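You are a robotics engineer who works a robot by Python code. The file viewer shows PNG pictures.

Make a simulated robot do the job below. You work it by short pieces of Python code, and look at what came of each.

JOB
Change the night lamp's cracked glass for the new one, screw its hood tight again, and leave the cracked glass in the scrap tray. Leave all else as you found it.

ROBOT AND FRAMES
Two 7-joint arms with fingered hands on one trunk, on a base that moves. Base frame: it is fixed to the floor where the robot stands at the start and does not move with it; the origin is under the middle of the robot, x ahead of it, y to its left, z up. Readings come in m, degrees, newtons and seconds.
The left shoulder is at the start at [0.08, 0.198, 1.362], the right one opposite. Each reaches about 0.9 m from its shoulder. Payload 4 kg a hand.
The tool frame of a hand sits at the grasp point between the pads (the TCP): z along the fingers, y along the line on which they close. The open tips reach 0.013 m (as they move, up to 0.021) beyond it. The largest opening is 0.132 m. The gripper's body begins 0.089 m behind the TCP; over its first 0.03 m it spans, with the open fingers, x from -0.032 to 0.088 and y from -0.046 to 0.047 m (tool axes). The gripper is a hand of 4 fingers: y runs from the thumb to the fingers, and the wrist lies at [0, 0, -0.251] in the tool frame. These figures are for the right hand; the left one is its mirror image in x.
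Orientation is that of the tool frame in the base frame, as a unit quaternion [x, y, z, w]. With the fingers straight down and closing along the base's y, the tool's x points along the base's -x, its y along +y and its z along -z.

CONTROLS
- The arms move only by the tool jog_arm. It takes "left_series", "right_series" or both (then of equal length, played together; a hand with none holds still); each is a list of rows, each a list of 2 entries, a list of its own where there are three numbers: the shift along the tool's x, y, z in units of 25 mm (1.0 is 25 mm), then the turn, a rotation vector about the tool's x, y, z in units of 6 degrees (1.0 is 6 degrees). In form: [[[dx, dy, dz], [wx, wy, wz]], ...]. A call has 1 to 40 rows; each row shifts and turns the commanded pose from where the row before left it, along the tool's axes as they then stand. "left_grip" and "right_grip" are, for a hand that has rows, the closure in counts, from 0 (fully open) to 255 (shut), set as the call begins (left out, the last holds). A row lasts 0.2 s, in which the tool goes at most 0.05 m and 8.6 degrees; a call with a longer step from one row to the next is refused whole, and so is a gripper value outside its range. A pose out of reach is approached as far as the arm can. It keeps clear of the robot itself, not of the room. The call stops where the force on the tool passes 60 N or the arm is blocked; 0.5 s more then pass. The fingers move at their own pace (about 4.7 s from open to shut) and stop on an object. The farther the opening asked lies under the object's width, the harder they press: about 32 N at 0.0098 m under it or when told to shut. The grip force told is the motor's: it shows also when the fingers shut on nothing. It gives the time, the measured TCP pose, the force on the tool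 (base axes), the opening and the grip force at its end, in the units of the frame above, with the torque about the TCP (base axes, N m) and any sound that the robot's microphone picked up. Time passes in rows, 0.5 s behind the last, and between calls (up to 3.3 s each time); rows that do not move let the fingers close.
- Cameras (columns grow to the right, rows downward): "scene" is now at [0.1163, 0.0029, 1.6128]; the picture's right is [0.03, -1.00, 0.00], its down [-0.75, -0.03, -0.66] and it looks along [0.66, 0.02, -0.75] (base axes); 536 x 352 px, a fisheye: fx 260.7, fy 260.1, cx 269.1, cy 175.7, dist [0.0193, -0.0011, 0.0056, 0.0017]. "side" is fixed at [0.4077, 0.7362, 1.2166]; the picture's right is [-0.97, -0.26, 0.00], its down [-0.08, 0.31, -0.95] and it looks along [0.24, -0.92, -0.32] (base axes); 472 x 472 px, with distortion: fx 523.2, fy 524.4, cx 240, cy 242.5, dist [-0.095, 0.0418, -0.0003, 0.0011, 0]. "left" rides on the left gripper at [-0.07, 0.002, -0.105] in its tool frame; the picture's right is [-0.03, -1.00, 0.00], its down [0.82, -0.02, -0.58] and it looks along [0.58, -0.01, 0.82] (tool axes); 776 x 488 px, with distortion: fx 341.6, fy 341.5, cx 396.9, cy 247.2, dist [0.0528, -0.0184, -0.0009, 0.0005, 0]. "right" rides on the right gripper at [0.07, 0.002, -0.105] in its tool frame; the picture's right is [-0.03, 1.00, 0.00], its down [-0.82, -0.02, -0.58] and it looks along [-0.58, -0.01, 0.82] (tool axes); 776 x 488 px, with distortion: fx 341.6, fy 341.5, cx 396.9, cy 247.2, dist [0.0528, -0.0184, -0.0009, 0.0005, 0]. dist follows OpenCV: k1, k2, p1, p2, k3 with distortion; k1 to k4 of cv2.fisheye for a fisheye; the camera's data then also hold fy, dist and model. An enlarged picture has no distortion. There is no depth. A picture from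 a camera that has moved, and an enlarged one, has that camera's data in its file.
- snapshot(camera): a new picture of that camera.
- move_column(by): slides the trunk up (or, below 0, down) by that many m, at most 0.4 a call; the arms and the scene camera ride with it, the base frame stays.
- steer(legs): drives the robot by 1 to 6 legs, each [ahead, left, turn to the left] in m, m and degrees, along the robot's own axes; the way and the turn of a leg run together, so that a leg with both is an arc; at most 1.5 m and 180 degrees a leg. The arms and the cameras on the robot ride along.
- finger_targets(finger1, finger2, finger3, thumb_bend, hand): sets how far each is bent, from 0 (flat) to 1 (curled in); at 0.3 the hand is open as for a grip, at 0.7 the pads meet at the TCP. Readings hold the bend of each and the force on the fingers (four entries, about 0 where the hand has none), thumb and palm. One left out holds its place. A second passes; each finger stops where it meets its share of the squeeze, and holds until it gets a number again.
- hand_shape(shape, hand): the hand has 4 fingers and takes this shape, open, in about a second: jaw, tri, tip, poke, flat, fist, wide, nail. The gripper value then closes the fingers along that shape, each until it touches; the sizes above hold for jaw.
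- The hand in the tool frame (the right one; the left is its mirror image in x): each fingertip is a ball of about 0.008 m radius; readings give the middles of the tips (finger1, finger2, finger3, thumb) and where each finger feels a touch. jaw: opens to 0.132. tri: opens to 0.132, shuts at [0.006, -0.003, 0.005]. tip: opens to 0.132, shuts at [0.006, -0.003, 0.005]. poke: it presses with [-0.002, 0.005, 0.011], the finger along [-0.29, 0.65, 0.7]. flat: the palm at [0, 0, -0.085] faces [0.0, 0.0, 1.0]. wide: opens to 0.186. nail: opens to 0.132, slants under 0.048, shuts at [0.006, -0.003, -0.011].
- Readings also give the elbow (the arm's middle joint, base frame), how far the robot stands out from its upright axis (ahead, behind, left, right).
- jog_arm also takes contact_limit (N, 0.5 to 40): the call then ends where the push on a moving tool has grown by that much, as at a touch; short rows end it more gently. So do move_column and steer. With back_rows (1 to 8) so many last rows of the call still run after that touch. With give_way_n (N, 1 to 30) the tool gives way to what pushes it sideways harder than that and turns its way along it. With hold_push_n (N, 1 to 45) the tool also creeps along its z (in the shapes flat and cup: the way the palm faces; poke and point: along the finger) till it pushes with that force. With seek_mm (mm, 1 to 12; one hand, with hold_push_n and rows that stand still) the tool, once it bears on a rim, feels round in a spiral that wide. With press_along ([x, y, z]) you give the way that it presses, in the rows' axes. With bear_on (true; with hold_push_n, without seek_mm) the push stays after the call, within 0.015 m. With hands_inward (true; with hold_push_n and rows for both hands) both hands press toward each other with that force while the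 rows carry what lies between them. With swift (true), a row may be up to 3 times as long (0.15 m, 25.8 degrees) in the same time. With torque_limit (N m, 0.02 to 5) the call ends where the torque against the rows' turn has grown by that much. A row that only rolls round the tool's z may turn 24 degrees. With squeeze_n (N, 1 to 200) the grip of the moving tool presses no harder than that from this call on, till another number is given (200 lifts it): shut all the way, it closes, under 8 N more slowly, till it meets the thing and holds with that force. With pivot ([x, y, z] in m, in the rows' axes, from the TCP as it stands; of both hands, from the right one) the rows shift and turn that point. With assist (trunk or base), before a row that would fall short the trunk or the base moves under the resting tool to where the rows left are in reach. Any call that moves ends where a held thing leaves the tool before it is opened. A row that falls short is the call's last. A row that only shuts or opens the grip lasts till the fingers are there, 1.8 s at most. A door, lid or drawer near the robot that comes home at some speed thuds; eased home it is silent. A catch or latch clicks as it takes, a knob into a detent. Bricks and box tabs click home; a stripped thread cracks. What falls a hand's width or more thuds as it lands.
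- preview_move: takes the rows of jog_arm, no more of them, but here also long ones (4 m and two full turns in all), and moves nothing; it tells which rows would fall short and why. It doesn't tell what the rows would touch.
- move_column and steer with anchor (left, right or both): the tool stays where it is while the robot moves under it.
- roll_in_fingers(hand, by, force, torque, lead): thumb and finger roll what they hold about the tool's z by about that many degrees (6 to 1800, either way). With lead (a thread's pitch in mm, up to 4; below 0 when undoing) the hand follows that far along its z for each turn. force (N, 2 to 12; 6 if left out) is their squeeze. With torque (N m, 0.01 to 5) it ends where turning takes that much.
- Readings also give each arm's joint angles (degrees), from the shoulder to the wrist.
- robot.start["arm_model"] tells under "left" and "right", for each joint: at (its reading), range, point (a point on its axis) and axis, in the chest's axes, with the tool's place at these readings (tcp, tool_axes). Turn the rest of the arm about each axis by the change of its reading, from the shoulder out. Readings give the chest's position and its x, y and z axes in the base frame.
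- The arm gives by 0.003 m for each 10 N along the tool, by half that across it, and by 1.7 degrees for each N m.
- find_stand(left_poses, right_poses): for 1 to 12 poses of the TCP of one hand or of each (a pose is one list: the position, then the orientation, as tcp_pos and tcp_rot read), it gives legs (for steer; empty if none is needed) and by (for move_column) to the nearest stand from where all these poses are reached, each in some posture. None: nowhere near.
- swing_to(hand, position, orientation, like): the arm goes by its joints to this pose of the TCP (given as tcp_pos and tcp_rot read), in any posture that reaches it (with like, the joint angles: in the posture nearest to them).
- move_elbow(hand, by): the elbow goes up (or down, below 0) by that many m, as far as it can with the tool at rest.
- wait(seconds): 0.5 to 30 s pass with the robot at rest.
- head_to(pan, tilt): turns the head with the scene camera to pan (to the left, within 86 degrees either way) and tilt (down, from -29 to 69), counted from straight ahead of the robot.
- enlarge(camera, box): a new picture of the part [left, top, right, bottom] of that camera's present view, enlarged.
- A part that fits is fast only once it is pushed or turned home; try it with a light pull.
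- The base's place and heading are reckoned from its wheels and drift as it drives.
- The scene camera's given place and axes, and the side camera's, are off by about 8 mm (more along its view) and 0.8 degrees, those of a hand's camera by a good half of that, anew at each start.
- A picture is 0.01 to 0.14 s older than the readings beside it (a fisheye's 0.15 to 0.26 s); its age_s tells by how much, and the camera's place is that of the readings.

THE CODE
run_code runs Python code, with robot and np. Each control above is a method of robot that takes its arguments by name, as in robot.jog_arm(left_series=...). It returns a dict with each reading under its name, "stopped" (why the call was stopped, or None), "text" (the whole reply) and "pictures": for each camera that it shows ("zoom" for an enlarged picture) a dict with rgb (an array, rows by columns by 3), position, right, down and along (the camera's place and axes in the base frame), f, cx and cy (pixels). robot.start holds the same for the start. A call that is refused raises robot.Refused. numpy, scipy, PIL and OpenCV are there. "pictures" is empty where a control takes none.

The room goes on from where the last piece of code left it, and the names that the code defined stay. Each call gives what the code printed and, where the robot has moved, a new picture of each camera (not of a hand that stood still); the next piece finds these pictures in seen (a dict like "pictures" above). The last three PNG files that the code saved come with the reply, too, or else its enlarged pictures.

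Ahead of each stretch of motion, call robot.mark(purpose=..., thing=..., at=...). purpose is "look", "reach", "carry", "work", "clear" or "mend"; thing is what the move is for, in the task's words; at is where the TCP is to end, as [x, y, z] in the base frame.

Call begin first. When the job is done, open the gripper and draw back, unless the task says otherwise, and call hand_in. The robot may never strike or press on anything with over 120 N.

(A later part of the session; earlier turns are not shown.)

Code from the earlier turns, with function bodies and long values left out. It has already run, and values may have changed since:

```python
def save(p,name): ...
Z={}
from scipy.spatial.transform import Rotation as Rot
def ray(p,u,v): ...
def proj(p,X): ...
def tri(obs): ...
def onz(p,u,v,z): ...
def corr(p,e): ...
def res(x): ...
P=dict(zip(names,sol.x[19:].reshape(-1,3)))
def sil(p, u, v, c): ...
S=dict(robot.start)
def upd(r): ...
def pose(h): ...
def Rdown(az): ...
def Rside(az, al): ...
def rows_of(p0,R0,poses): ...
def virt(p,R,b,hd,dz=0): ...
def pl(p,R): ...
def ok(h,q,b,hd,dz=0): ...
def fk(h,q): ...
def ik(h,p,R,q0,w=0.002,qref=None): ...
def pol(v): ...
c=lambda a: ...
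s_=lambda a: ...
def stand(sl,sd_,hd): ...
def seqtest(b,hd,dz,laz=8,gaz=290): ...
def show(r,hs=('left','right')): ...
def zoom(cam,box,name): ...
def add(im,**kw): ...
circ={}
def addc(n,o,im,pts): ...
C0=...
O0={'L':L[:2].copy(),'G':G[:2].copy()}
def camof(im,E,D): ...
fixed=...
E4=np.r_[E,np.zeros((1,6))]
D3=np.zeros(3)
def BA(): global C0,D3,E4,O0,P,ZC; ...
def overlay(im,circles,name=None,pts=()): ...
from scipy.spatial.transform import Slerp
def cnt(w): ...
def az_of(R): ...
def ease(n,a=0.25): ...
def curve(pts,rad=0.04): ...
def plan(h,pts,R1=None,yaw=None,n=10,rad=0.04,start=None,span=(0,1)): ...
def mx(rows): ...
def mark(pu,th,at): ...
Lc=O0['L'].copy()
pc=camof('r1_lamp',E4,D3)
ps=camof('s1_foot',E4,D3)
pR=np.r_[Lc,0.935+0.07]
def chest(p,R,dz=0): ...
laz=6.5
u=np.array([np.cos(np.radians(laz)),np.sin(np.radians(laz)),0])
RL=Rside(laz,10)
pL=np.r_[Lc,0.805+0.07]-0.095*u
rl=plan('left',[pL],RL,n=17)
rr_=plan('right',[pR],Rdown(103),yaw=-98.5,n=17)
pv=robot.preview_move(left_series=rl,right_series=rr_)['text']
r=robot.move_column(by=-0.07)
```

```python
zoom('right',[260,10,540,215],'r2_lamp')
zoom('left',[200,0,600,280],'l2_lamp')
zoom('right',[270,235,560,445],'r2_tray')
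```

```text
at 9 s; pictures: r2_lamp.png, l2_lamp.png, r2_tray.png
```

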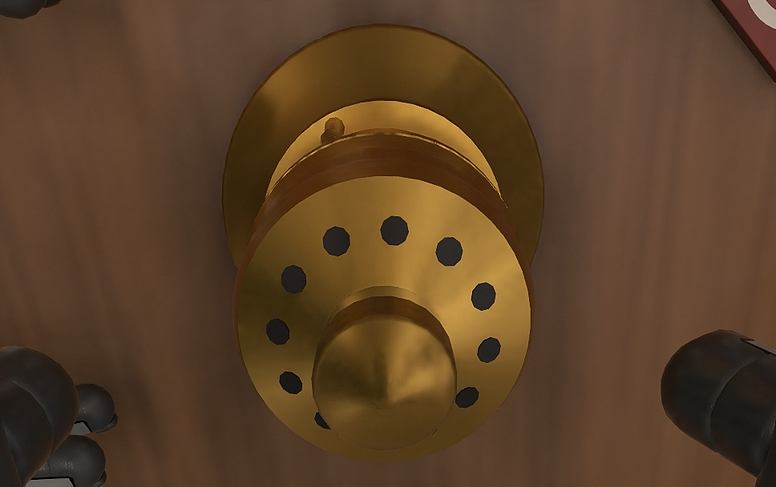

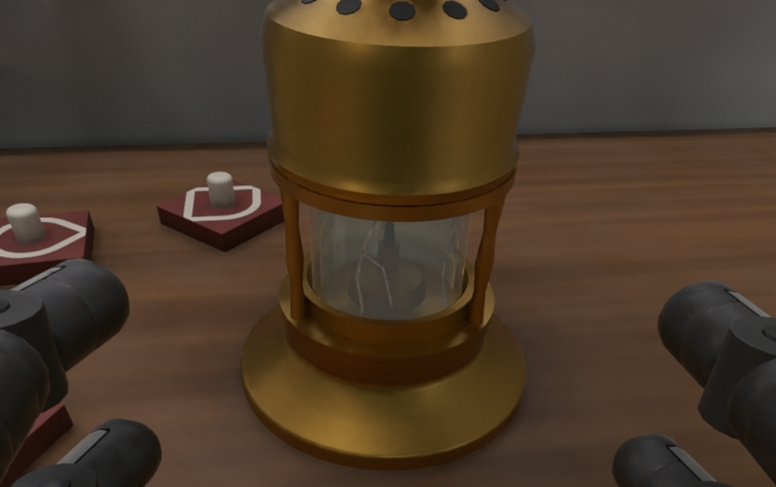

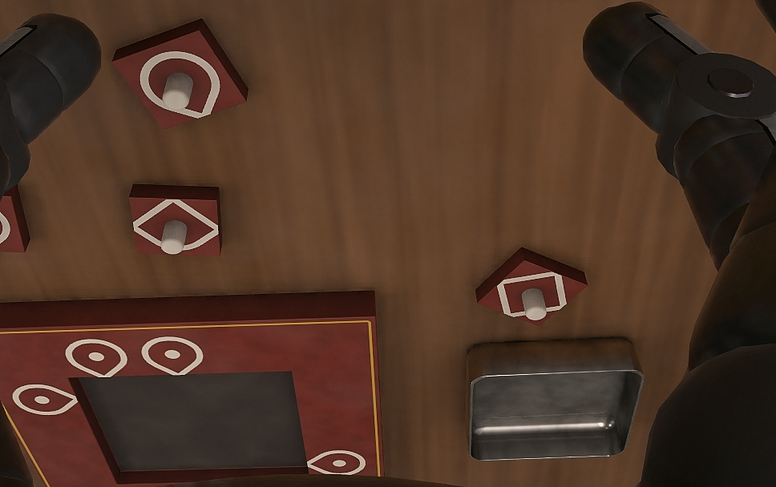

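```python
add('r2_tray',E=(176,96),F=(173,243),H=(535,311),E3=(202,21),E2=(113,62),E1=(166,127),E4=(247,100),t1=(643,369),t2=(470,378),t3=(471,460),t4=(621,456))
add('r2_lamp',apex=(384,405))
add('l2_lamp',A=(220,177),A2=(22,209))
add('c2_lhand',B=(83,82))
addc('hoodtop','L','r2_lamp',[(385,176),(238,320),(530,320),(383,463),(285,213),(485,213)])
addc('drumtop','L','r2_lamp',[(385,100),(270,182),(497,185),(305,130),(463,131)])
addc('foottop','L','r2_lamp',[(385,25),(222,200),(544,200),(265,80),(502,80)])
addc('hoodtop','L','l2_lamp',[(400,47),(300,33),(500,41)])
addc('drumtop','L','l2_lamp',[(385,358),(279,297),(494,302)])
addc('foottop','L','l2_lamp',[(241,365),(527,370),(383,459)])
addc('footbot','L','l2_lamp',[(383,470)])
addc('hoodbot','L','l2_lamp',[(393,201),(269,155),(517,160)]); addc('hoodbot','L','s1_foot',[(215,76),(82,42),(340,18)]); addc('hoodbot','L','r2_lamp',[(385,130)]); C0['hoodbot']=(0.037,0.82)
p,R=pose('right'); y=0.0524
fixed+=[('r2_lamp',716,385,p+R.apply([0.018,y,0.005]),0.0007),('r2_tray',627,45,p+R.apply([-0.018,y,0.005]),0.0007),('r2_tray',56,55,p+R.apply([-0.018,-y,0.005]),0.0007),('r2_lamp',23,401,p+R.apply([0.018,-y,0.005]),0.0007)]
p,R=pose('left'); y=0.0602
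fixed+=[('l2_lamp',80,306,p+R.apply([-0.018,y,0.005]),0.0007),('l2_lamp',707,328,p+R.apply([-0.018,-y,0.005]),0.0007),('l2_lamp',122,456,p+R.apply([0.018,y,0.005]),0.0007),('l2_lamp',652,472,p+R.apply([0.018,-y,0.005]),0.0007)]
BA()
def onplane(p,u,v,X0,n):
    o,d=ray(p,u,v); return o+d*((X0-o)@n)/(d@n)
p,R=pose('right'); c_=camof('s2_rhand',E4,D3)
for nm,(a,b_) in dict(base1=(131,181),kn1=(70,268),j2=(78,339),tip1=(111,381),knout=(53,268),base4=(262,183),kn4=(343,261),j24=(329,339),tip4=(333,380),knout4=(363,261)).items():
    print(nm,R.inv().apply(onplane(c_,a,b_,p+R.apply([0.018 if nm in('tip1','tip4','base1','base4','kn4','knout4') else 0.027,0,0]),R.apply([1,0,0]))-p))
p,R=pose('left'); c_=camof('s2_lhand',E4,D3)
for nm,(a,b_) in dict(camfront=(273,114),camtop=(309,73),cambot=(297,135),camback=(332,97),boxbot=(374,336),boxbot2=(316,343)).items():
    print(nm,R.inv().apply(onplane(c_,a,b_,p,R.apply([0,1,0]))-p))
```

```text
cost 95.5 349 [(('E3', 'r2_tray'), np.float64(5.7)), (('D3', 'c_glass'), np.float64(-4.3)), (('footbot', 'c_lamp', 318, 374), np.float64(-3.9)), (('hoodtop', 's_lamp', 235, 162), np.float64(3.4)), (('hoodtop', 's_lamp', 319, 127), np.float64(2.7)), (('prior', 3), np.float64(-2.3))]
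E mm [[0.001, 0.0001, -0.0009], [0.0026, 0.0008, -0.0034], [0.0029, 0.0033, -0.0053], [0.0006, -0.0008, 0.002]] deg [[-0.79, 0.5, -1.02], [0.1, 0.06, 0.26], [-0.54, -0.18, -0.14], [-0.05, 0.16, -0.64]] D [ 0.0083 -0.006  -0.0088] zp 0.7622 zc 0.7493 +- 0.0005
grim [0.0259 0.8156] +- [0.0002 0.0005]
hoodtop [0.0339 0.8561] +- [0.0002 0.0004]
drumtop [0.0378 0.7737] +- [0.0002 0.0006]
footbot [0.0544 0.7407] +- [0.0005 0.0009]
foottop [0.0544 0.7457] +- [0.0002 0.0007]
hoodbot [0.0368 0.8231] +- [0.0003 0.0005]
L [ 0.9261 -0.1037] +- [0.0002 0.0002]
G [0.7419 0.0597] +- [0.0005 0.0004]
apex [ 0.9261 -0.1045  0.8944] tray [ 1.1499 -0.521   0.7652]
base1 [ 0.018   0.0313 -0.087 ]
kn1 [ 0.027   0.0601 -0.0491]
j2 [ 0.027   0.0604 -0.0158]
tip1 [0.018  0.051  0.0071]
knout [ 0.027   0.0678 -0.0491]
base4 [ 0.018  -0.0276 -0.0863]
kn4 [ 0.018  -0.0612 -0.0504]
j24 [ 0.027  -0.0544 -0.0163]
tip4 [ 0.018  -0.0522  0.0061]
knout4 [ 0.018  -0.0703 -0.0505]
camfront [-0.0728  0.     -0.1046]
camtop [-0.0912  0.     -0.1269]
cambot [-0.0604 -0.     -0.1144]
camback [-0.0776  0.     -0.1358]
boxbot [ 0.0514  0.     -0.1318]
boxbot2 [ 0.0519  0.     -0.1009]
at 9 s; pictures: none, as the robot has not moved
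```

```python
Lc=O0['L'].copy()
pLh=np.r_[Lc,0.7675]-RL.apply([0.018,0,0.005]); pRh=np.r_[Lc,0.845]
rl=plan('left',[pLh-0.04*u+[0,0,0.003],pLh],RL,n=10); rr_=plan('right',[np.r_[Lc,0.90],pRh],Rdown(103),n=10)
pv=robot.preview_move(left_series=rl,right_series=rr_)['text']; print(pLh,mx(rl),mx(rr_),pv)
assert 'every row' in pv
mark('reach',"night lamp's hood and foot",pRh)
r=robot.jog_arm(left_series=rl,right_series=rr_); show(r)
```

```text
[ 0.9243 -0.1039  0.7861] (0.0118, 0.02) (0.0109, 0.03) every row is in reach
left fingertips at the last pose, as now bent (base frame): [[0.926, -0.043, 0.803], [0.919, -0.044, 0.767], [0.933, -0.163, 0.767], [0.94, -0.162, 0.803]]
right fingertips at the last pose, as now bent (base frame): [[0.971, -0.074, 0.84], [0.98, -0.109, 0.84], [0.878, -0.132, 0.84], [0.87, -0.097, 0.84]]
t 11.8 stopped None
left pos [0.9244, -0.104, 0.7839] rot [-0.042, 0.765, 0.037, 0.642] F [-0.1, 0.4, 0.0] M [0.01, -0.02, 0.03] w 0.1038 gf 0.0 
   ff [0.0, 0.0, 0.0, 0.0, 0.0, 0.0] bend [0.38, 0.38, 0.38, 0.39] q [-40.7, -13.5, 3.9, 81.6, 67.8, 30.2, 12.9] elbow [0.4148, -0.0398, 0.959]
right pos [0.9257, -0.1031, 0.8452] rot [0.622, 0.783, 0.0, -0.002] F [0.7, 0.7, -0.9] M [-0.01, 0.01, 0.0] w 0.085 gf 0.0 
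   ff [0.0, 0.0, 0.0, 0.1, 0.0, 0.1] bend [0.43, 0.43, 0.43, 0.44] q [-21.5, 2.4, 46.9, 57.8, 128.9, 136.4, 158.6] elbow [0.7046, -0.3108, 1.0431]
  * left joints allow a turn about the tool's z of [210.0, -160.0]
  * right joints allow a turn about the tool's z of [20.0, -340.0]
at 12 s; pictures: scene, right, left, side
```

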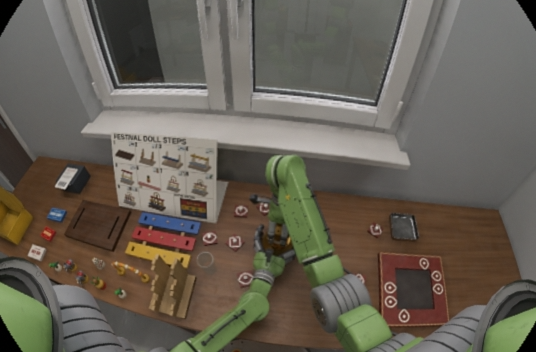

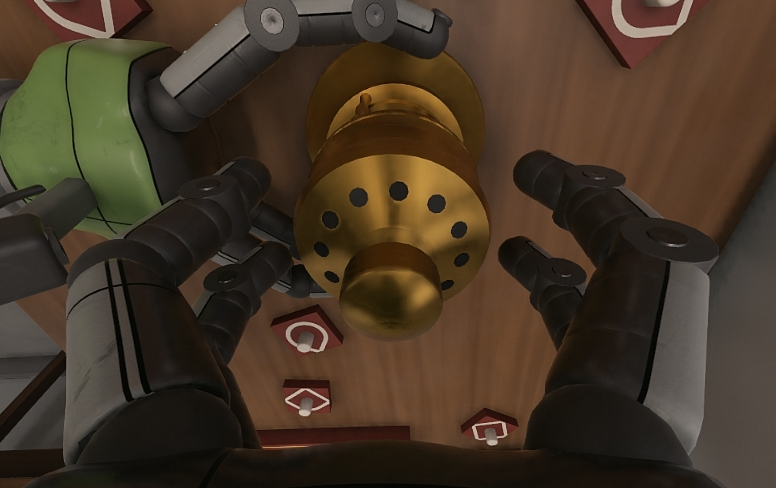

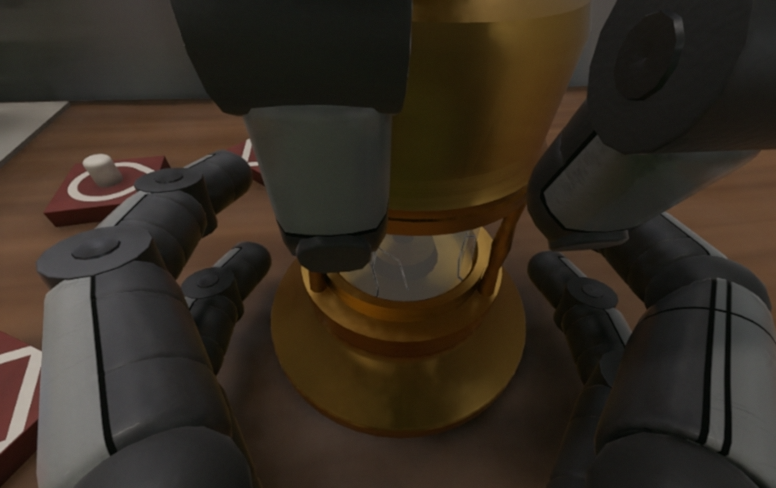

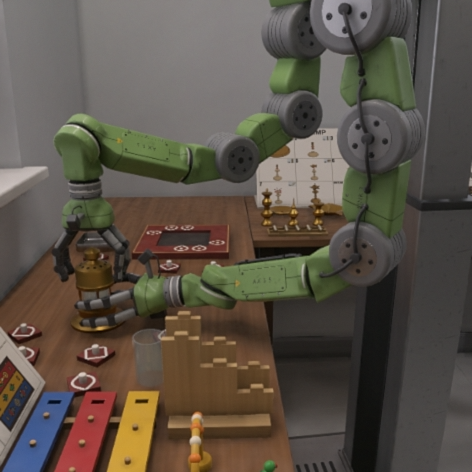

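```python
for k,n in (('scene','c3'),('right','r3'),('left','l3'),('side','s3')): Z[n]=seen[k]
S3=dict(S)
zoom('side',[45,215,170,340],'s3_z')
cl=[(O0[circ[c][0]],*C0[c]) for c in circ if circ[c][0]=='L']
p,R=pose('left'); tp=[p+R.apply([0.018,s*0.0458,0.005]) for s in(1,-1)]; print(tp)
overlay('l3',cl,pts=tp); overlay('r3',cl,pts=[P['apex']])
```

```text
[array([ 0.9211, -0.0582,  0.7654]), array([ 0.9313, -0.1493,  0.7652])]
at 12 s; pictures: s3_z.png, ov_l3.png, ov_r3.png
```

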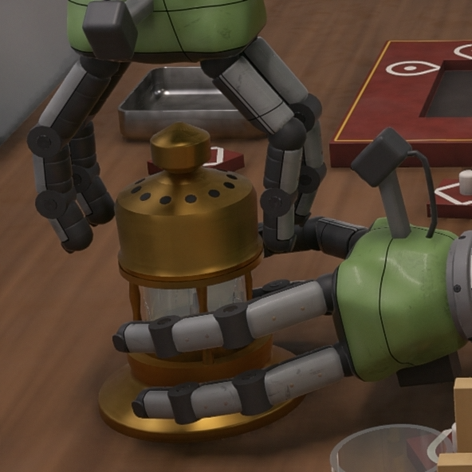

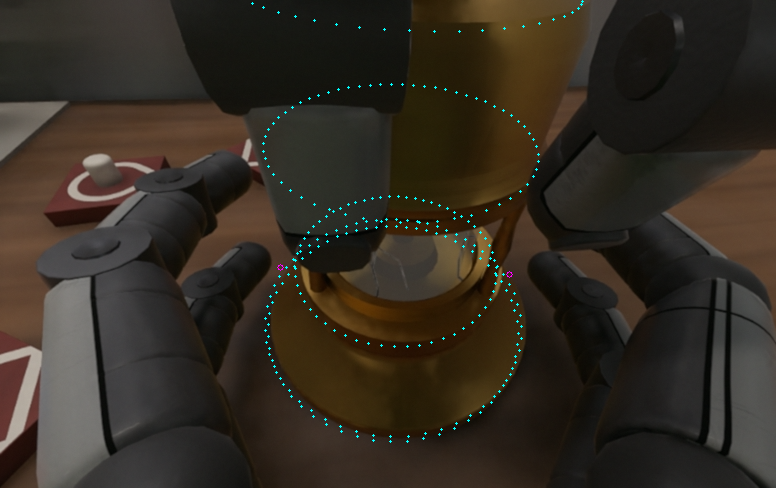

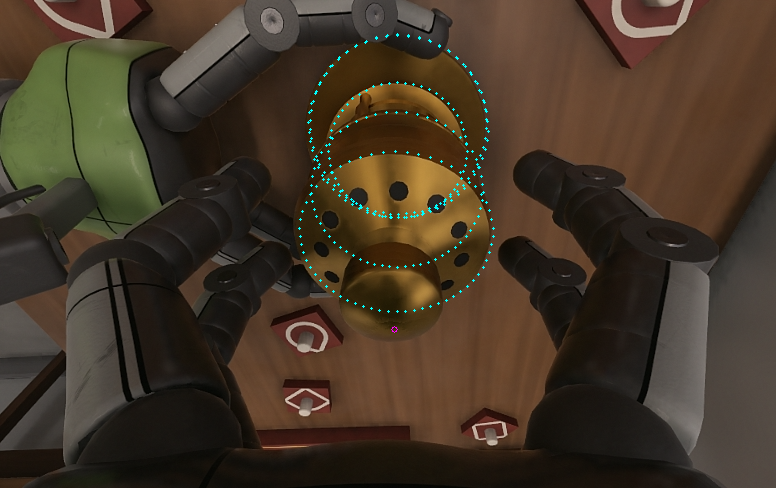

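```python
mark('reach',"night lamp's foot",pLh)
r=robot.finger_targets(hand='left',finger1=0.5,thumb_bend=0.5,finger2=0.7,finger3=0.7); show(r,('left',)); print(r['left_fingertips'])
```

```text
t 13.0 stopped None
left pos [0.9237, -0.1037, 0.784] rot [-0.042, 0.765, 0.037, 0.641] F [-2.8, 0.0, 0.7] M [-0.02, 0.04, 0.04] w 0.0674 gf 6.9 
   ff [0.1, 6.6, 6.3, 0.1, 0.0, 0.1] bend [0.5, 0.49, 0.48, 0.5] q [-40.7, -13.7, 4.0, 81.8, 68.1, 30.1, 12.6] elbow [0.414, -0.0392, 0.9559]
  * left_mean force [-1.21, -0.08, 0.27]
  * left_touch [None, [0.0184, 0.0366, 0.0081], [0.0186, -0.0369, 0.0088], None]
  * right_mean force [-0.03, 0.27, 0.13]
[[-0.0176, 0.0415, 0.0055], [0.018, 0.0418, 0.0086], [0.0176, -0.0425, 0.0088], [-0.0183, -0.0417, 0.0059]]
at 13 s; pictures: scene, left, side
```

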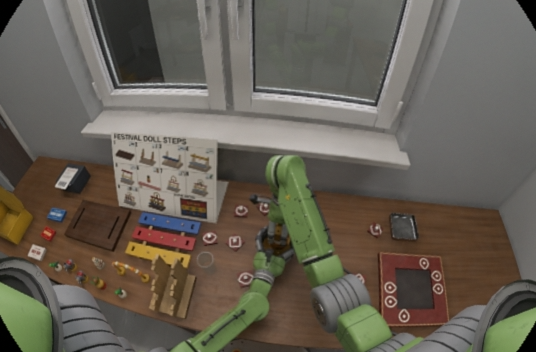

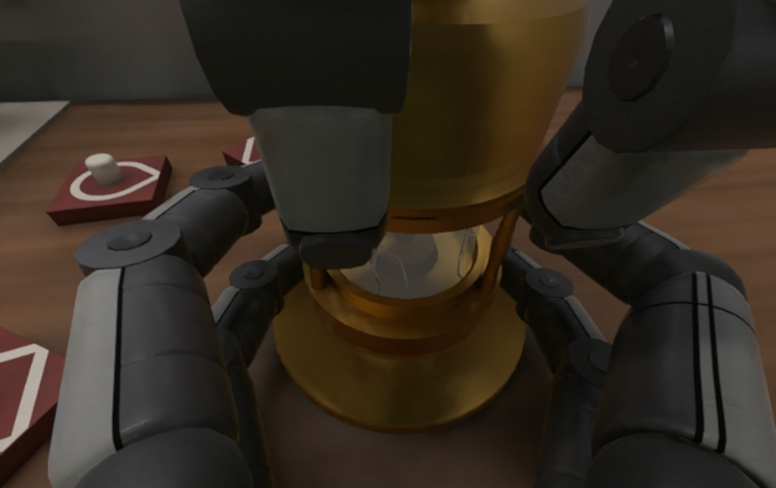

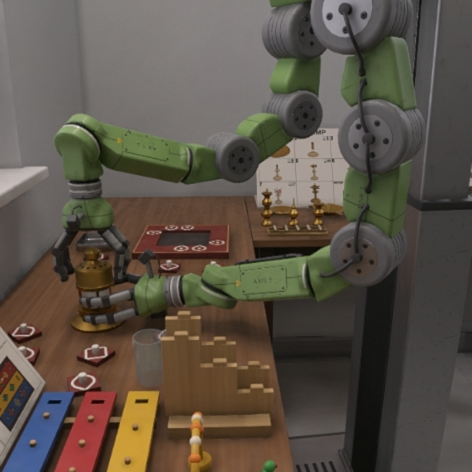

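```python
Z0=[[0,0,0],[0,0,0]]
mark('reach',"night lamp's hood",pRh)
r=robot.jog_arm(right_series=[Z0],right_grip=255,squeeze_n=20); show(r); print(r['right_fingertips'],r['left_fingertips'])
```

```text
t 15.0 stopped None
left pos [0.9239, -0.1037, 0.784] rot [-0.042, 0.765, 0.037, 0.641] F [-2.0, -0.8, 0.2] M [-0.02, 0.04, 0.0] w 0.0674 gf 6.8 
   ff [0.0, 6.6, 6.4, 0.0, 0.0, 0.1] bend [0.5, 0.49, 0.48, 0.5] q [-40.7, -13.7, 4.1, 81.8, 68.2, 30.2, 12.5] elbow [0.414, -0.0392, 0.9559]
right pos [0.9256, -0.1029, 0.8449] rot [0.622, 0.783, 0.0, -0.002] F [-0.4, -0.4, 0.1] M [0.03, 0.07, 0.06] w 0.0554 gf 19.9 
   ff [17.7, 16.8, 17.0, 0.0, 16.6, 0.0] bend [0.54, 0.53, 0.53, 0.53] q [-21.5, 2.5, 46.8, 57.7, 129.0, 136.3, 158.5] elbow [0.7037, -0.3109, 1.0402]
  * left_mean force [-2.38, 0.06, 0.76]
  * left_touch [None, [0.018, 0.0366, 0.0077], [0.0181, -0.0367, 0.0072], None]
  * right_mean force [0.03, 0.06, 0.12]
  * right_touch [[0.0164, 0.0307, 0.0059], [-0.0172, 0.0316, 0.0049], [-0.016, -0.0316, 0.0045], [0.0168, -0.0319, 0.0046]]
  * right joints allow a turn about the tool's z of [20.0, -340.0]
[[0.0176, 0.035, 0.0043], [-0.0181, 0.0372, 0.0052], [-0.0179, -0.036, 0.005], [0.0193, -0.0359, 0.0054]] [[-0.0176, 0.0415, 0.0055], [0.018, 0.0418, 0.0086], [0.0176, -0.0425, 0.0088], [-0.0184, -0.0403, 0.0066]]
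at 15 s; pictures: scene, right, side
```

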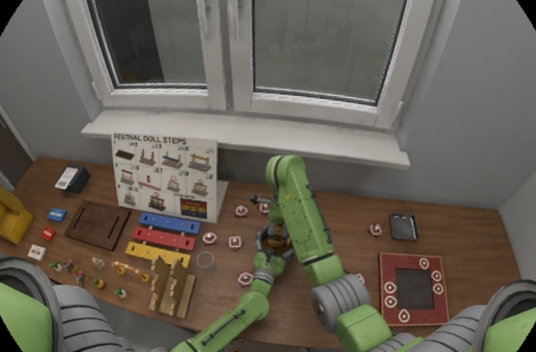

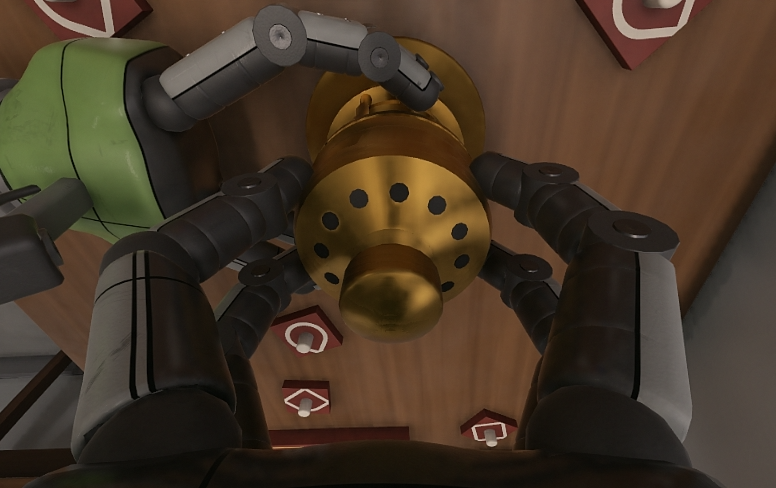

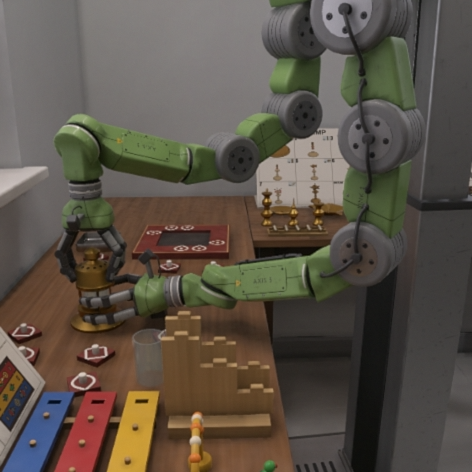

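```python
Z['l4']=robot.snapshot(camera='left')['pictures']['left']; Z['r4']=seen['right']; zoom('side',[55,250,140,335],'s4_z')
S4=dict(S)
def turn(deg,n,dz=0,**kw):   # deg>0: undo (ccw from above); dz up
    s=np.diff(np.r_[0,ease(n,0.2)]) if n>4 else np.ones(n)/n
    return robot.jog_arm(right_series=[[[0,0,float(-dz*k/0.025)],[0,0,float(-deg*k/6)]] for k in s],**kw)
def brief(r):
    upd(r); print('t',r['t'],r['stopped'],'az',round(az_of(pose('right')[1]),1),r['right_tcp_pos'],'RF',r['right_contact_force'],'RM',r['right_moment'],r['right_finger forces'],'w',r['right_width'],'q7',r['right_joint angles'][6],'| L',r['left_tcp_pos'],'LF',r['left_contact_force'],'LM',r['left_moment'],r['left_finger forces'])
    print('    ',{k:v for k,v in r.items() if k not in robot.start and 'touch' not in k})
mark('work',"unscrew the night lamp's hood",pRh)
r=turn(5,4); brief(r)
zoom('side',[55,250,140,335],'s5_z')
```

```text
t 16.1 None az 107.7 [0.9257, -0.1032, 0.8449] RF [-0.6, -0.1, 0.2] RM [0.05, -0.03, -0.21] [17.6, 17.7, 15.8, 0.0, 17.2, 0.0] w 0.0553 q7 154.1 | L [0.924, -0.1037, 0.784] LF [-2.2, 0.1, 0.8] LM [0.03, 0.01, 0.03] [0.0, 6.7, 6.4, 0.0, 0.1, 0.0]
     {"right joints allow a turn about the tool's z of": [20.0, -340.0]}
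at 16 s; pictures: scene, right, side, s4_z.png, s5_z.png
```

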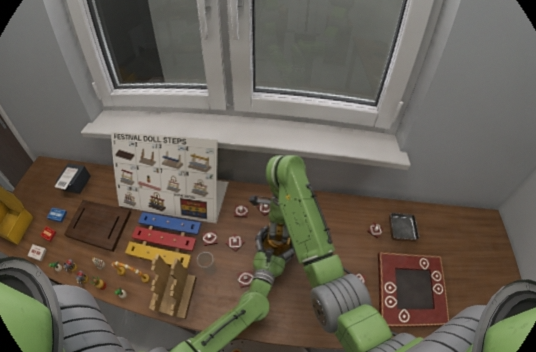

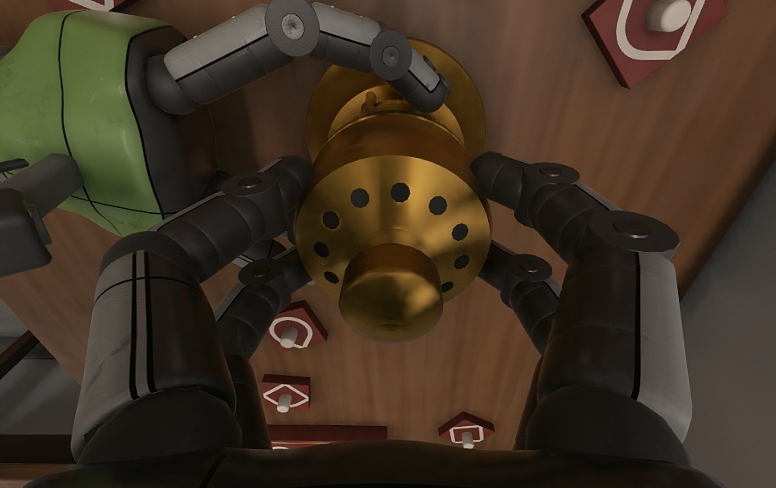

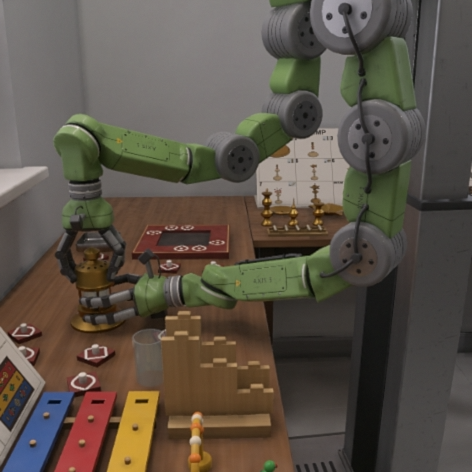

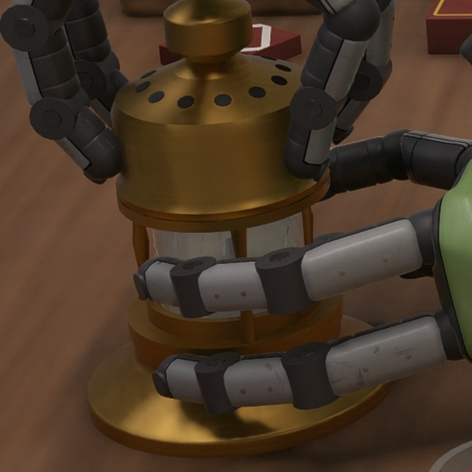

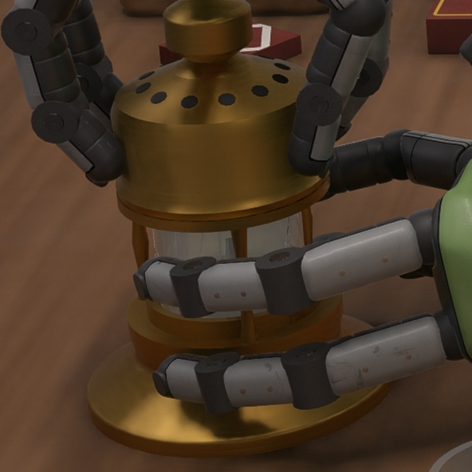

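```python
r=turn(22,5,0.0002,torque_limit=0.6); brief(r)
zoom('side',[55,250,140,335],'s6_z')
```

```text
t 17.3 None az 129.8 [0.9255, -0.1035, 0.8449] RF [1.9, -0.7, -0.4] RM [-0.03, 0.05, -0.08] [18.3, 18.2, 16.9, 0.0, 17.1, 0.0] w 0.0557 q7 133.2 | L [0.9242, -0.1036, 0.7839] LF [-1.8, 0.4, 0.1] LM [-0.03, 0.02, 0.11] [0.0, 6.6, 6.7, 0.0, 0.0, 0.0]
     {"right joints allow a turn about the tool's z of": [40.0, -320.0]}
at 17 s; pictures: scene, right, side, s6_z.png
```

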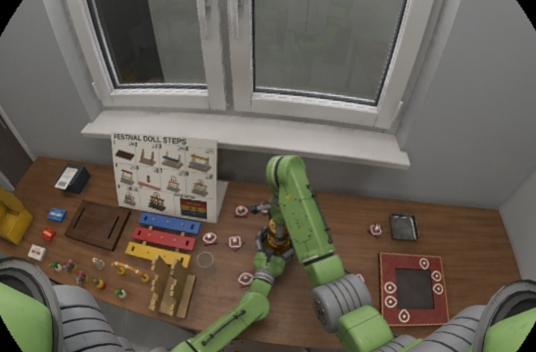

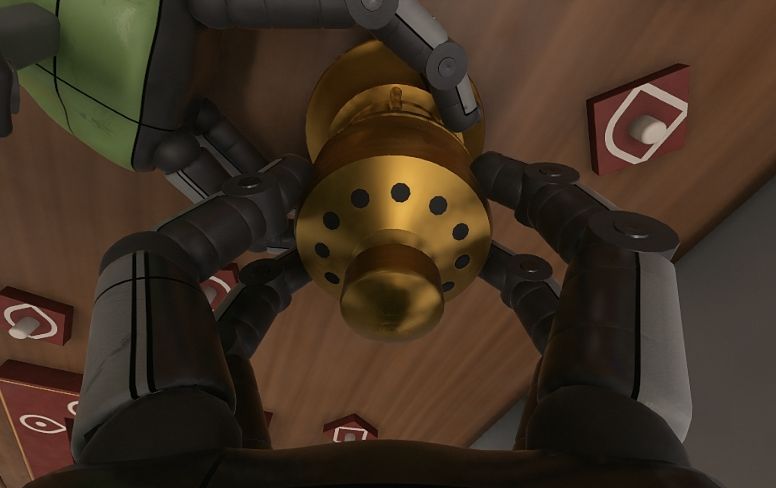

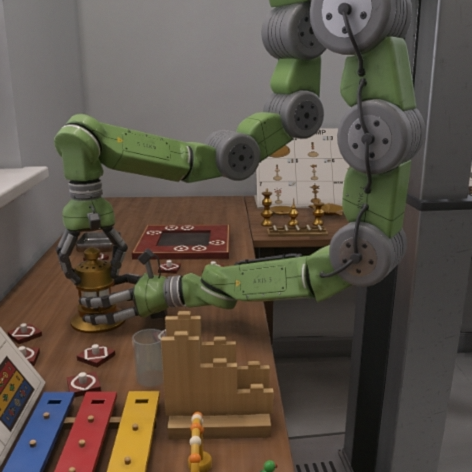

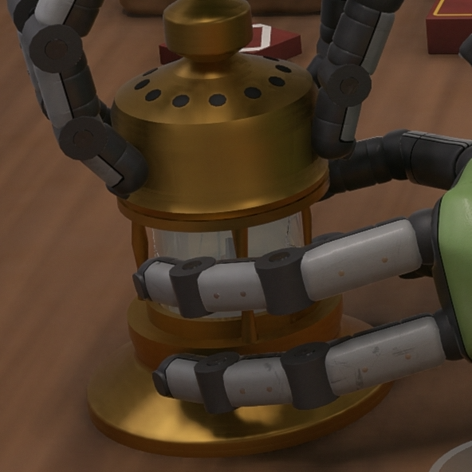

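```python
r=turn(297,18,0.0027); brief(r)
zoom('side',[55,250,140,335],'s7_z'); Z['l7']=robot.snapshot(camera='left')['pictures']['left']; save(Z['l7'],'l7.png')
```

```text
t 21.4 None az 67.6 [0.9261, -0.1031, 0.8462] RF [3.3, 3.7, -3.3] RM [0.03, -0.02, -0.04] [20.2, 18.3, 16.6, 0.0, 19.1, 0.1] w 0.0557 q7 -151.9 | L [0.924, -0.1027, 0.784] LF [-1.4, -1.5, 0.7] LM [-0.03, 0.03, -0.01] [0.0, 6.1, 7.0, 0.0, 0.0, 0.0]
     {"right joints allow a turn about the tool's z of": [350.0, -20.0]}
at 21 s; pictures: scene, right, side, s7_z.png, l7.png
```

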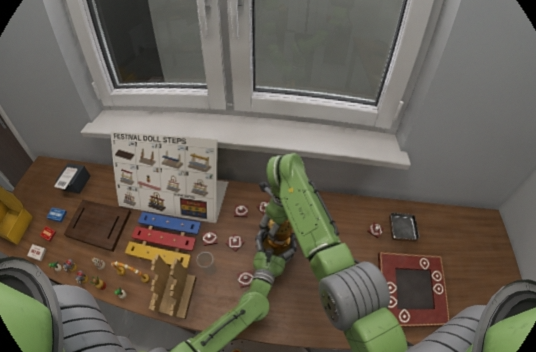

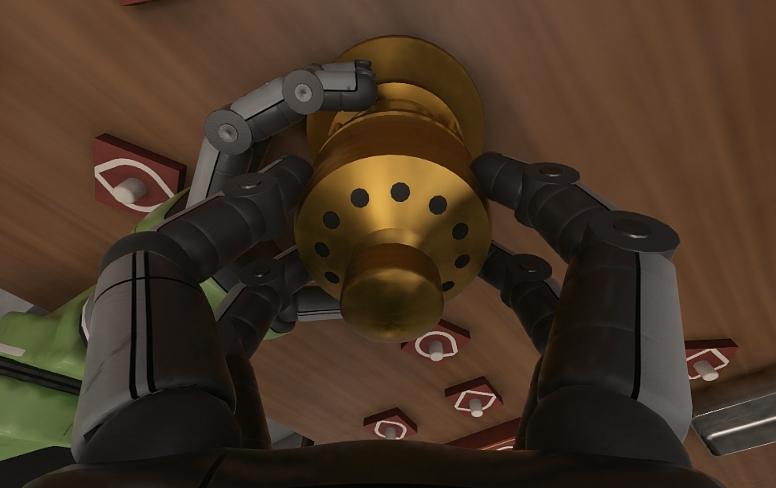

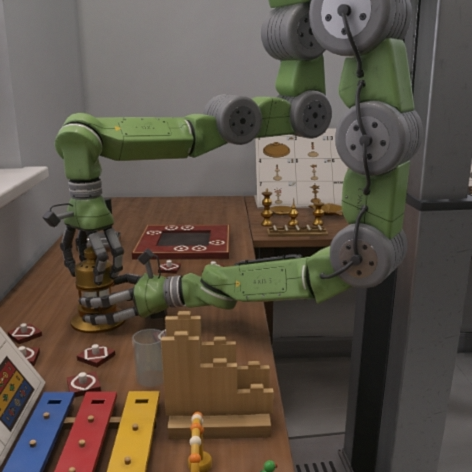

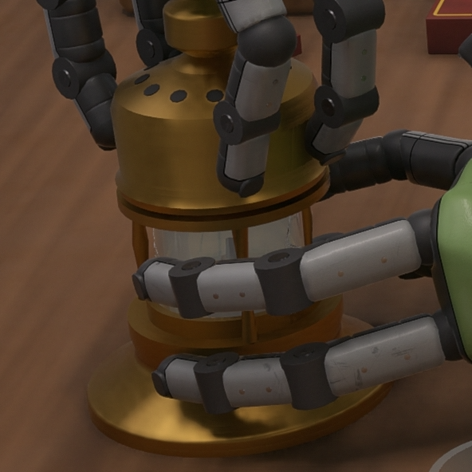

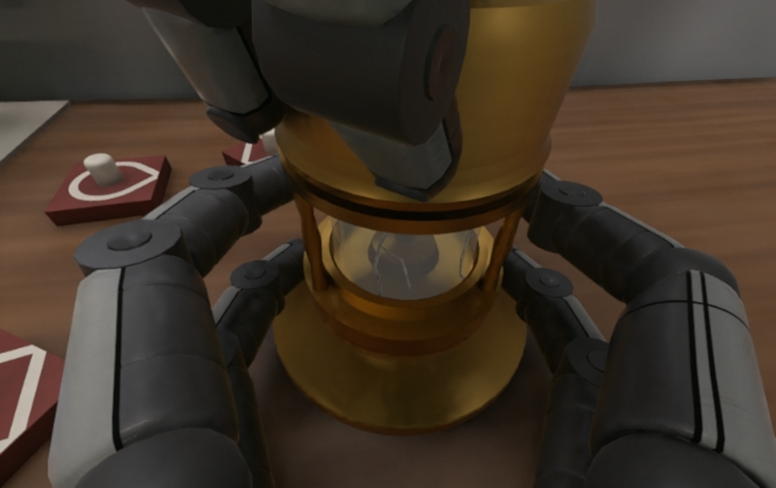

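```python
r=robot.wait(seconds=0.6); brief(r)
```

```text
t 22.0 None az 67.6 [0.9261, -0.1031, 0.8462] RF [2.9, 4.2, -4.2] RM [0.0, 0.0, -0.03] [20.1, 18.2, 16.8, 0.1, 19.2, 0.0] w 0.0557 q7 -151.8 | L [0.924, -0.1027, 0.784] LF [-1.6, -0.8, 0.9] LM [-0.02, 0.02, -0.05] [0.0, 6.1, 7.1, 0.0, 0.1, 0.1]
     {'left_mean force': [-1.69, -1.44, 0.6], 'right_mean force': [3.5, 4.19, -4.28]}
at 22 s; pictures: scene, side
```

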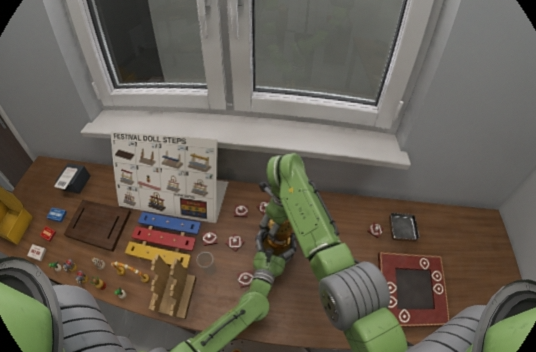

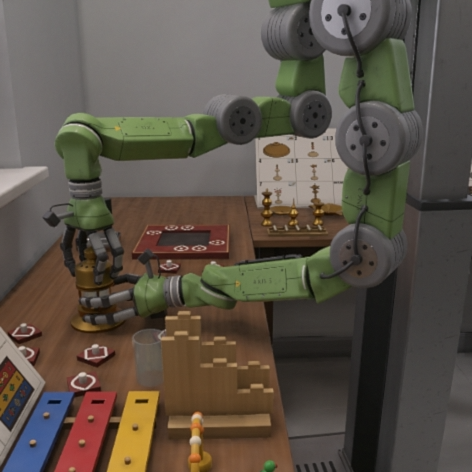

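```python
r=robot.jog_arm(right_series=[[[0,0,-0.001/0.025],[0,0,-4/6]]]*2,contact_limit=3); brief(r)
zoom('side',[55,250,140,335],'s8_z'); Z['l8']=robot.snapshot(camera='left')['pictures']['left']; save(Z['l8'],'l8.png')
```

```text
t 23.2 stopped in row 2 (right hand): the force on the tool changed by as much as was asked; the commanded pose now lies on the row's line, as far along as the tool got az 73.8 [0.9258, -0.1032, 0.8461] RF [1.1, 1.1, -2.1] RM [-0.01, -0.04, 0.05] [19.7, 18.5, 17.9, 0.1, 18.9, 0.1] w 0.0557 q7 -158.0 | L [0.9236, -0.1029, 0.7841] LF [-0.7, -0.5, 0.5] LM [-0.05, 0.02, 0.0] [0.0, 6.3, 7.0, 0.0, 0.1, 0.0]
     {"right joints allow a turn about the tool's z of": [350.0, -10.0], 'stopped in row 2 (right hand)': "the force on the tool changed by as much as was asked; the commanded pose now lies on the row's line, as far along as the tool got"}
at 23 s; pictures: scene, right, side, s8_z.png, l8.png
```

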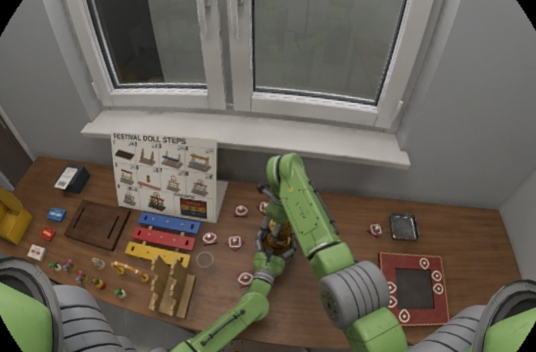

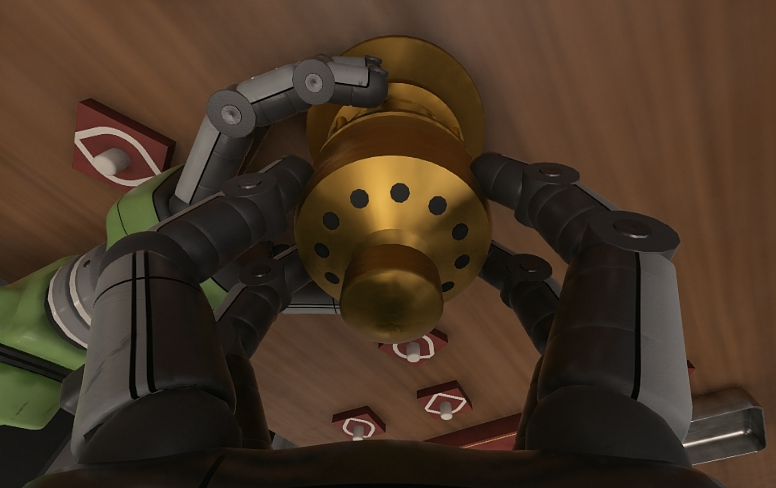

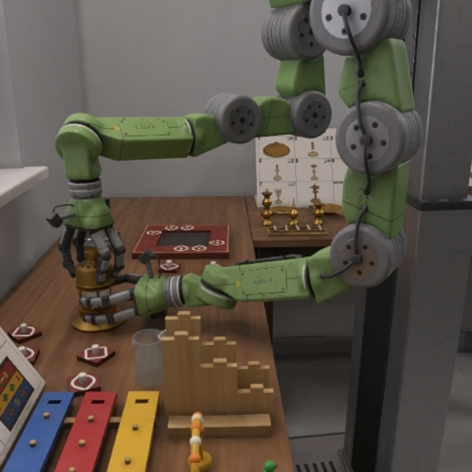

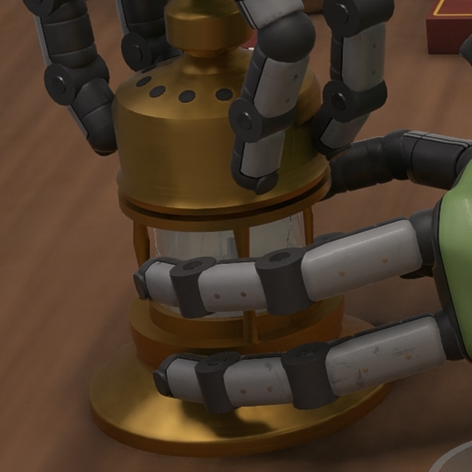

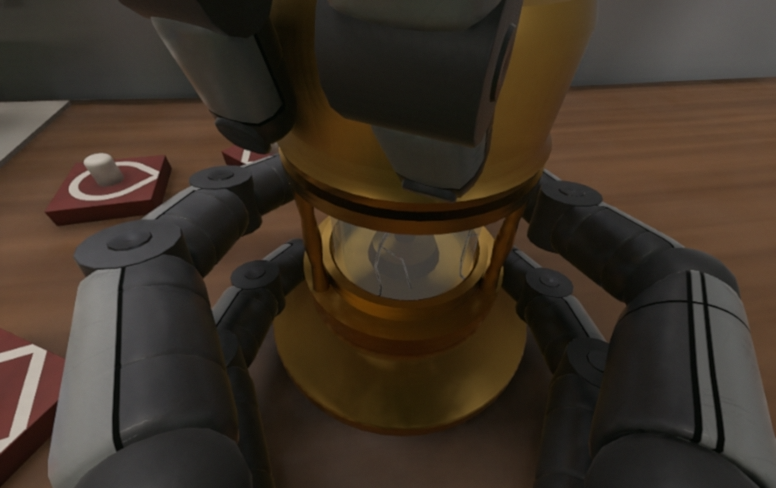

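```python
def rewind(deg,n,dz=0,w=0.079):
    s=np.diff(np.r_[0,ease(n,0.15)])
    return robot.jog_arm(right_series=[Z0]+[[[0,0,float(-dz*k/0.025)],[0,0,float(-deg*k/6)]] for k in s],right_grip=cnt(w))
mark('work',"unscrew the night lamp's hood",pRh+[0,0,0.002])
r=rewind(-330,17,0.0005); brief(r)
assert r['stopped'] is None
r=robot.jog_arm(right_series=[Z0],right_grip=255,squeeze_n=14); brief(r)
zoom('side',[55,250,140,335],'s9_z')
```

```text
t 28.0 None az 103.6 [0.9256, -0.1029, 0.8474] RF [0.5, 0.0, 0.0] RM [-0.02, 0.02, -0.01] [0.0, 0.0, 0.0, 0.1, 0.0, 0.0] w 0.079 q7 154.0 | L [0.9236, -0.1029, 0.7842] LF [-1.1, -0.5, 0.0] LM [-0.04, 0.01, 0.01] [0.0, 6.5, 7.0, 0.1, 0.0, 0.1]
     {"right joints allow a turn about the tool's z of": [20.0, -340.0]}
t 30.2 None az 104.0 [0.9251, -0.104, 0.8468] RF [1.1, 0.3, 0.1] RM [0.03, -0.05, -0.04] [12.2, 12.8, 11.7, 0.1, 13.0, 0.1] w 0.0558 q7 153.9 | L [0.9237, -0.1029, 0.7842] LF [-1.3, -0.7, 0.4] LM [-0.06, 0.03, -0.03] [0.0, 6.3, 7.0, 0.0, 0.1, 0.0]
     {'left_mean force': [-0.78, -0.88, -0.04], 'right_mean force': [0.29, -0.08, -0.27], "right joints allow a turn about the tool's z of": [20.0, -340.0]}
at 30 s; pictures: scene, right, side, s9_z.png
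```

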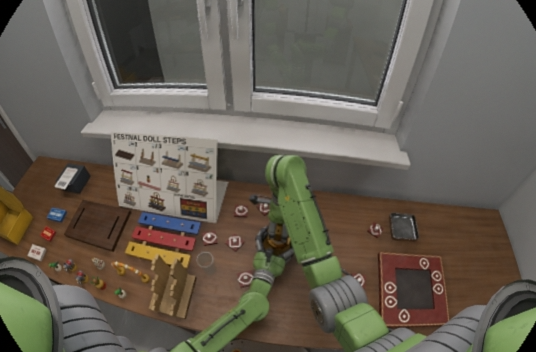

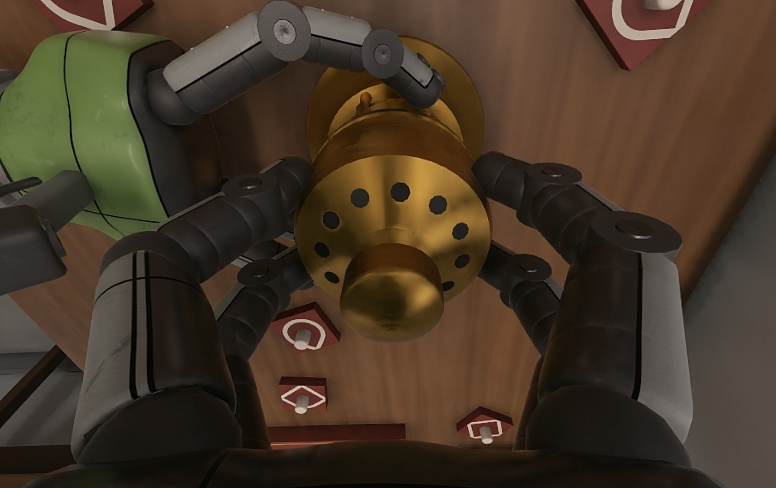

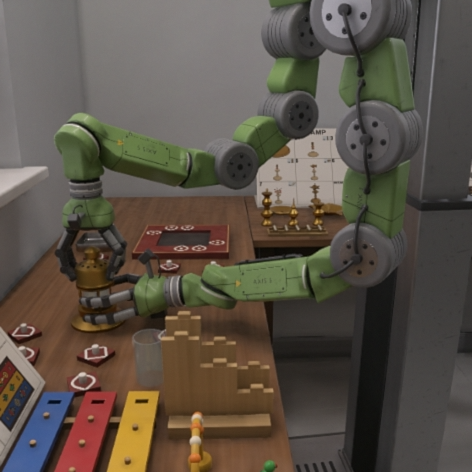

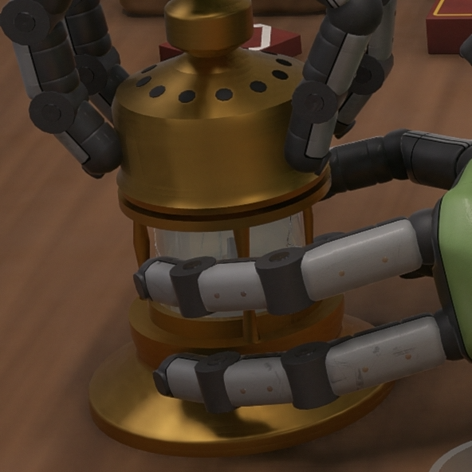

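```python
def turn(deg,n,dz=0,still=0,**kw):   # deg>0: undo (ccw from above); dz up
    s=np.diff(np.r_[0,ease(n,0.2)]) if n>4 else np.ones(n)/n
    return robot.jog_arm(right_series=[[[0,0,float(-dz*k/0.025)],[0,0,float(-deg*k/6)]] for k in s]+[Z0]*still,**kw)
r=turn(230,13,0.0026,still=2); brief(r)
zoom('side',[55,250,140,335],'s10_z'); Z['l10']=robot.snapshot(camera='left')['pictures']['left']; save(Z['l10'],'l10.png')
```

```text
t 33.3 None az -25.8 [0.9255, -0.1042, 0.8467] RF [3.5, 1.4, -4.1] RM [0.0, -0.06, -0.01] [11.8, 11.7, 12.5, 0.0, 13.6, 0.0] w 0.0562 q7 -63.7 | L [0.9237, -0.1025, 0.7841] LF [-2.0, 0.7, 0.9] LM [-0.03, 0.02, 0.02] [0.1, 6.8, 6.5, 0.0, 0.0, 0.0]
     {'left_mean force': [-1.61, 0.06, -0.21], 'right_mean force': [3.17, 0.81, -3.76], "right joints allow a turn about the tool's z of": [250.0, -110.0]}
at 33 s; pictures: scene, right, side, s10_z.png, l10.png
```

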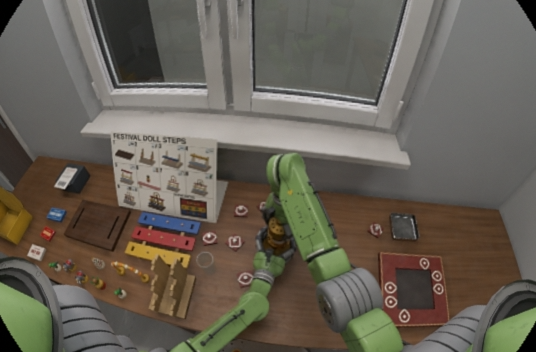

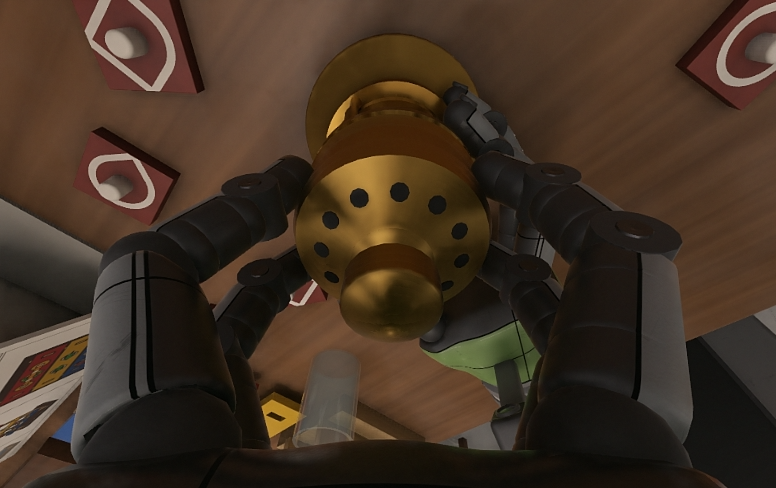

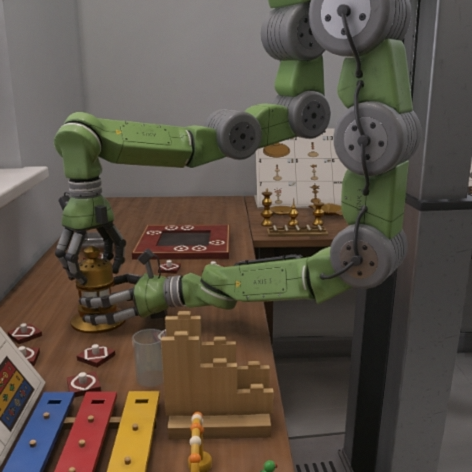

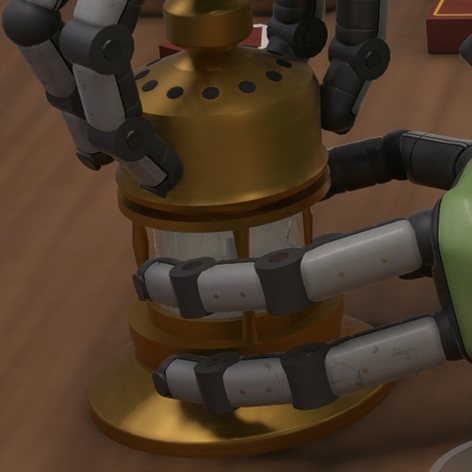

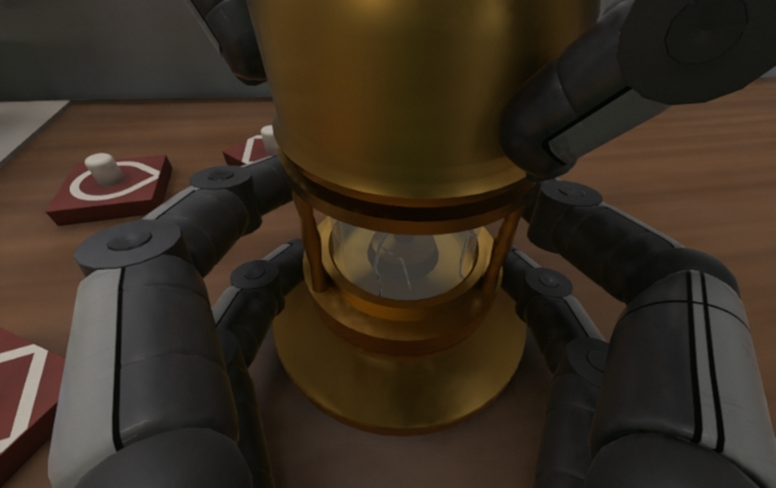

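```python
r=turn(102,7,0.0007,still=2); brief(r)
zoom('side',[55,250,140,335],'s11_z'); Z['l11']=robot.snapshot(camera='left')['pictures']['left']; save(Z['l11'],'l11.png')
```

```text
t 35.2 None az 76.0 [0.925, -0.1027, 0.8482] RF [0.6, -0.5, -3.5] RM [0.01, 0.01, -0.01] [12.4, 12.7, 12.2, 0.0, 12.5, 0.1] w 0.0562 q7 -160.7 | L [0.9236, -0.1026, 0.7841] LF [-2.1, -0.4, -0.1] LM [0.03, 0.03, 0.03] [0.1, 6.7, 6.7, 0.0, 0.1, 0.0]
     {'left_mean force': [-1.68, -0.86, -0.11], 'right_mean force': [0.76, 0.28, -3.71], "right joints allow a turn about the tool's z of": [360.0, -10.0]}
at 35 s; pictures: scene, right, side, s11_z.png, l11.png
```

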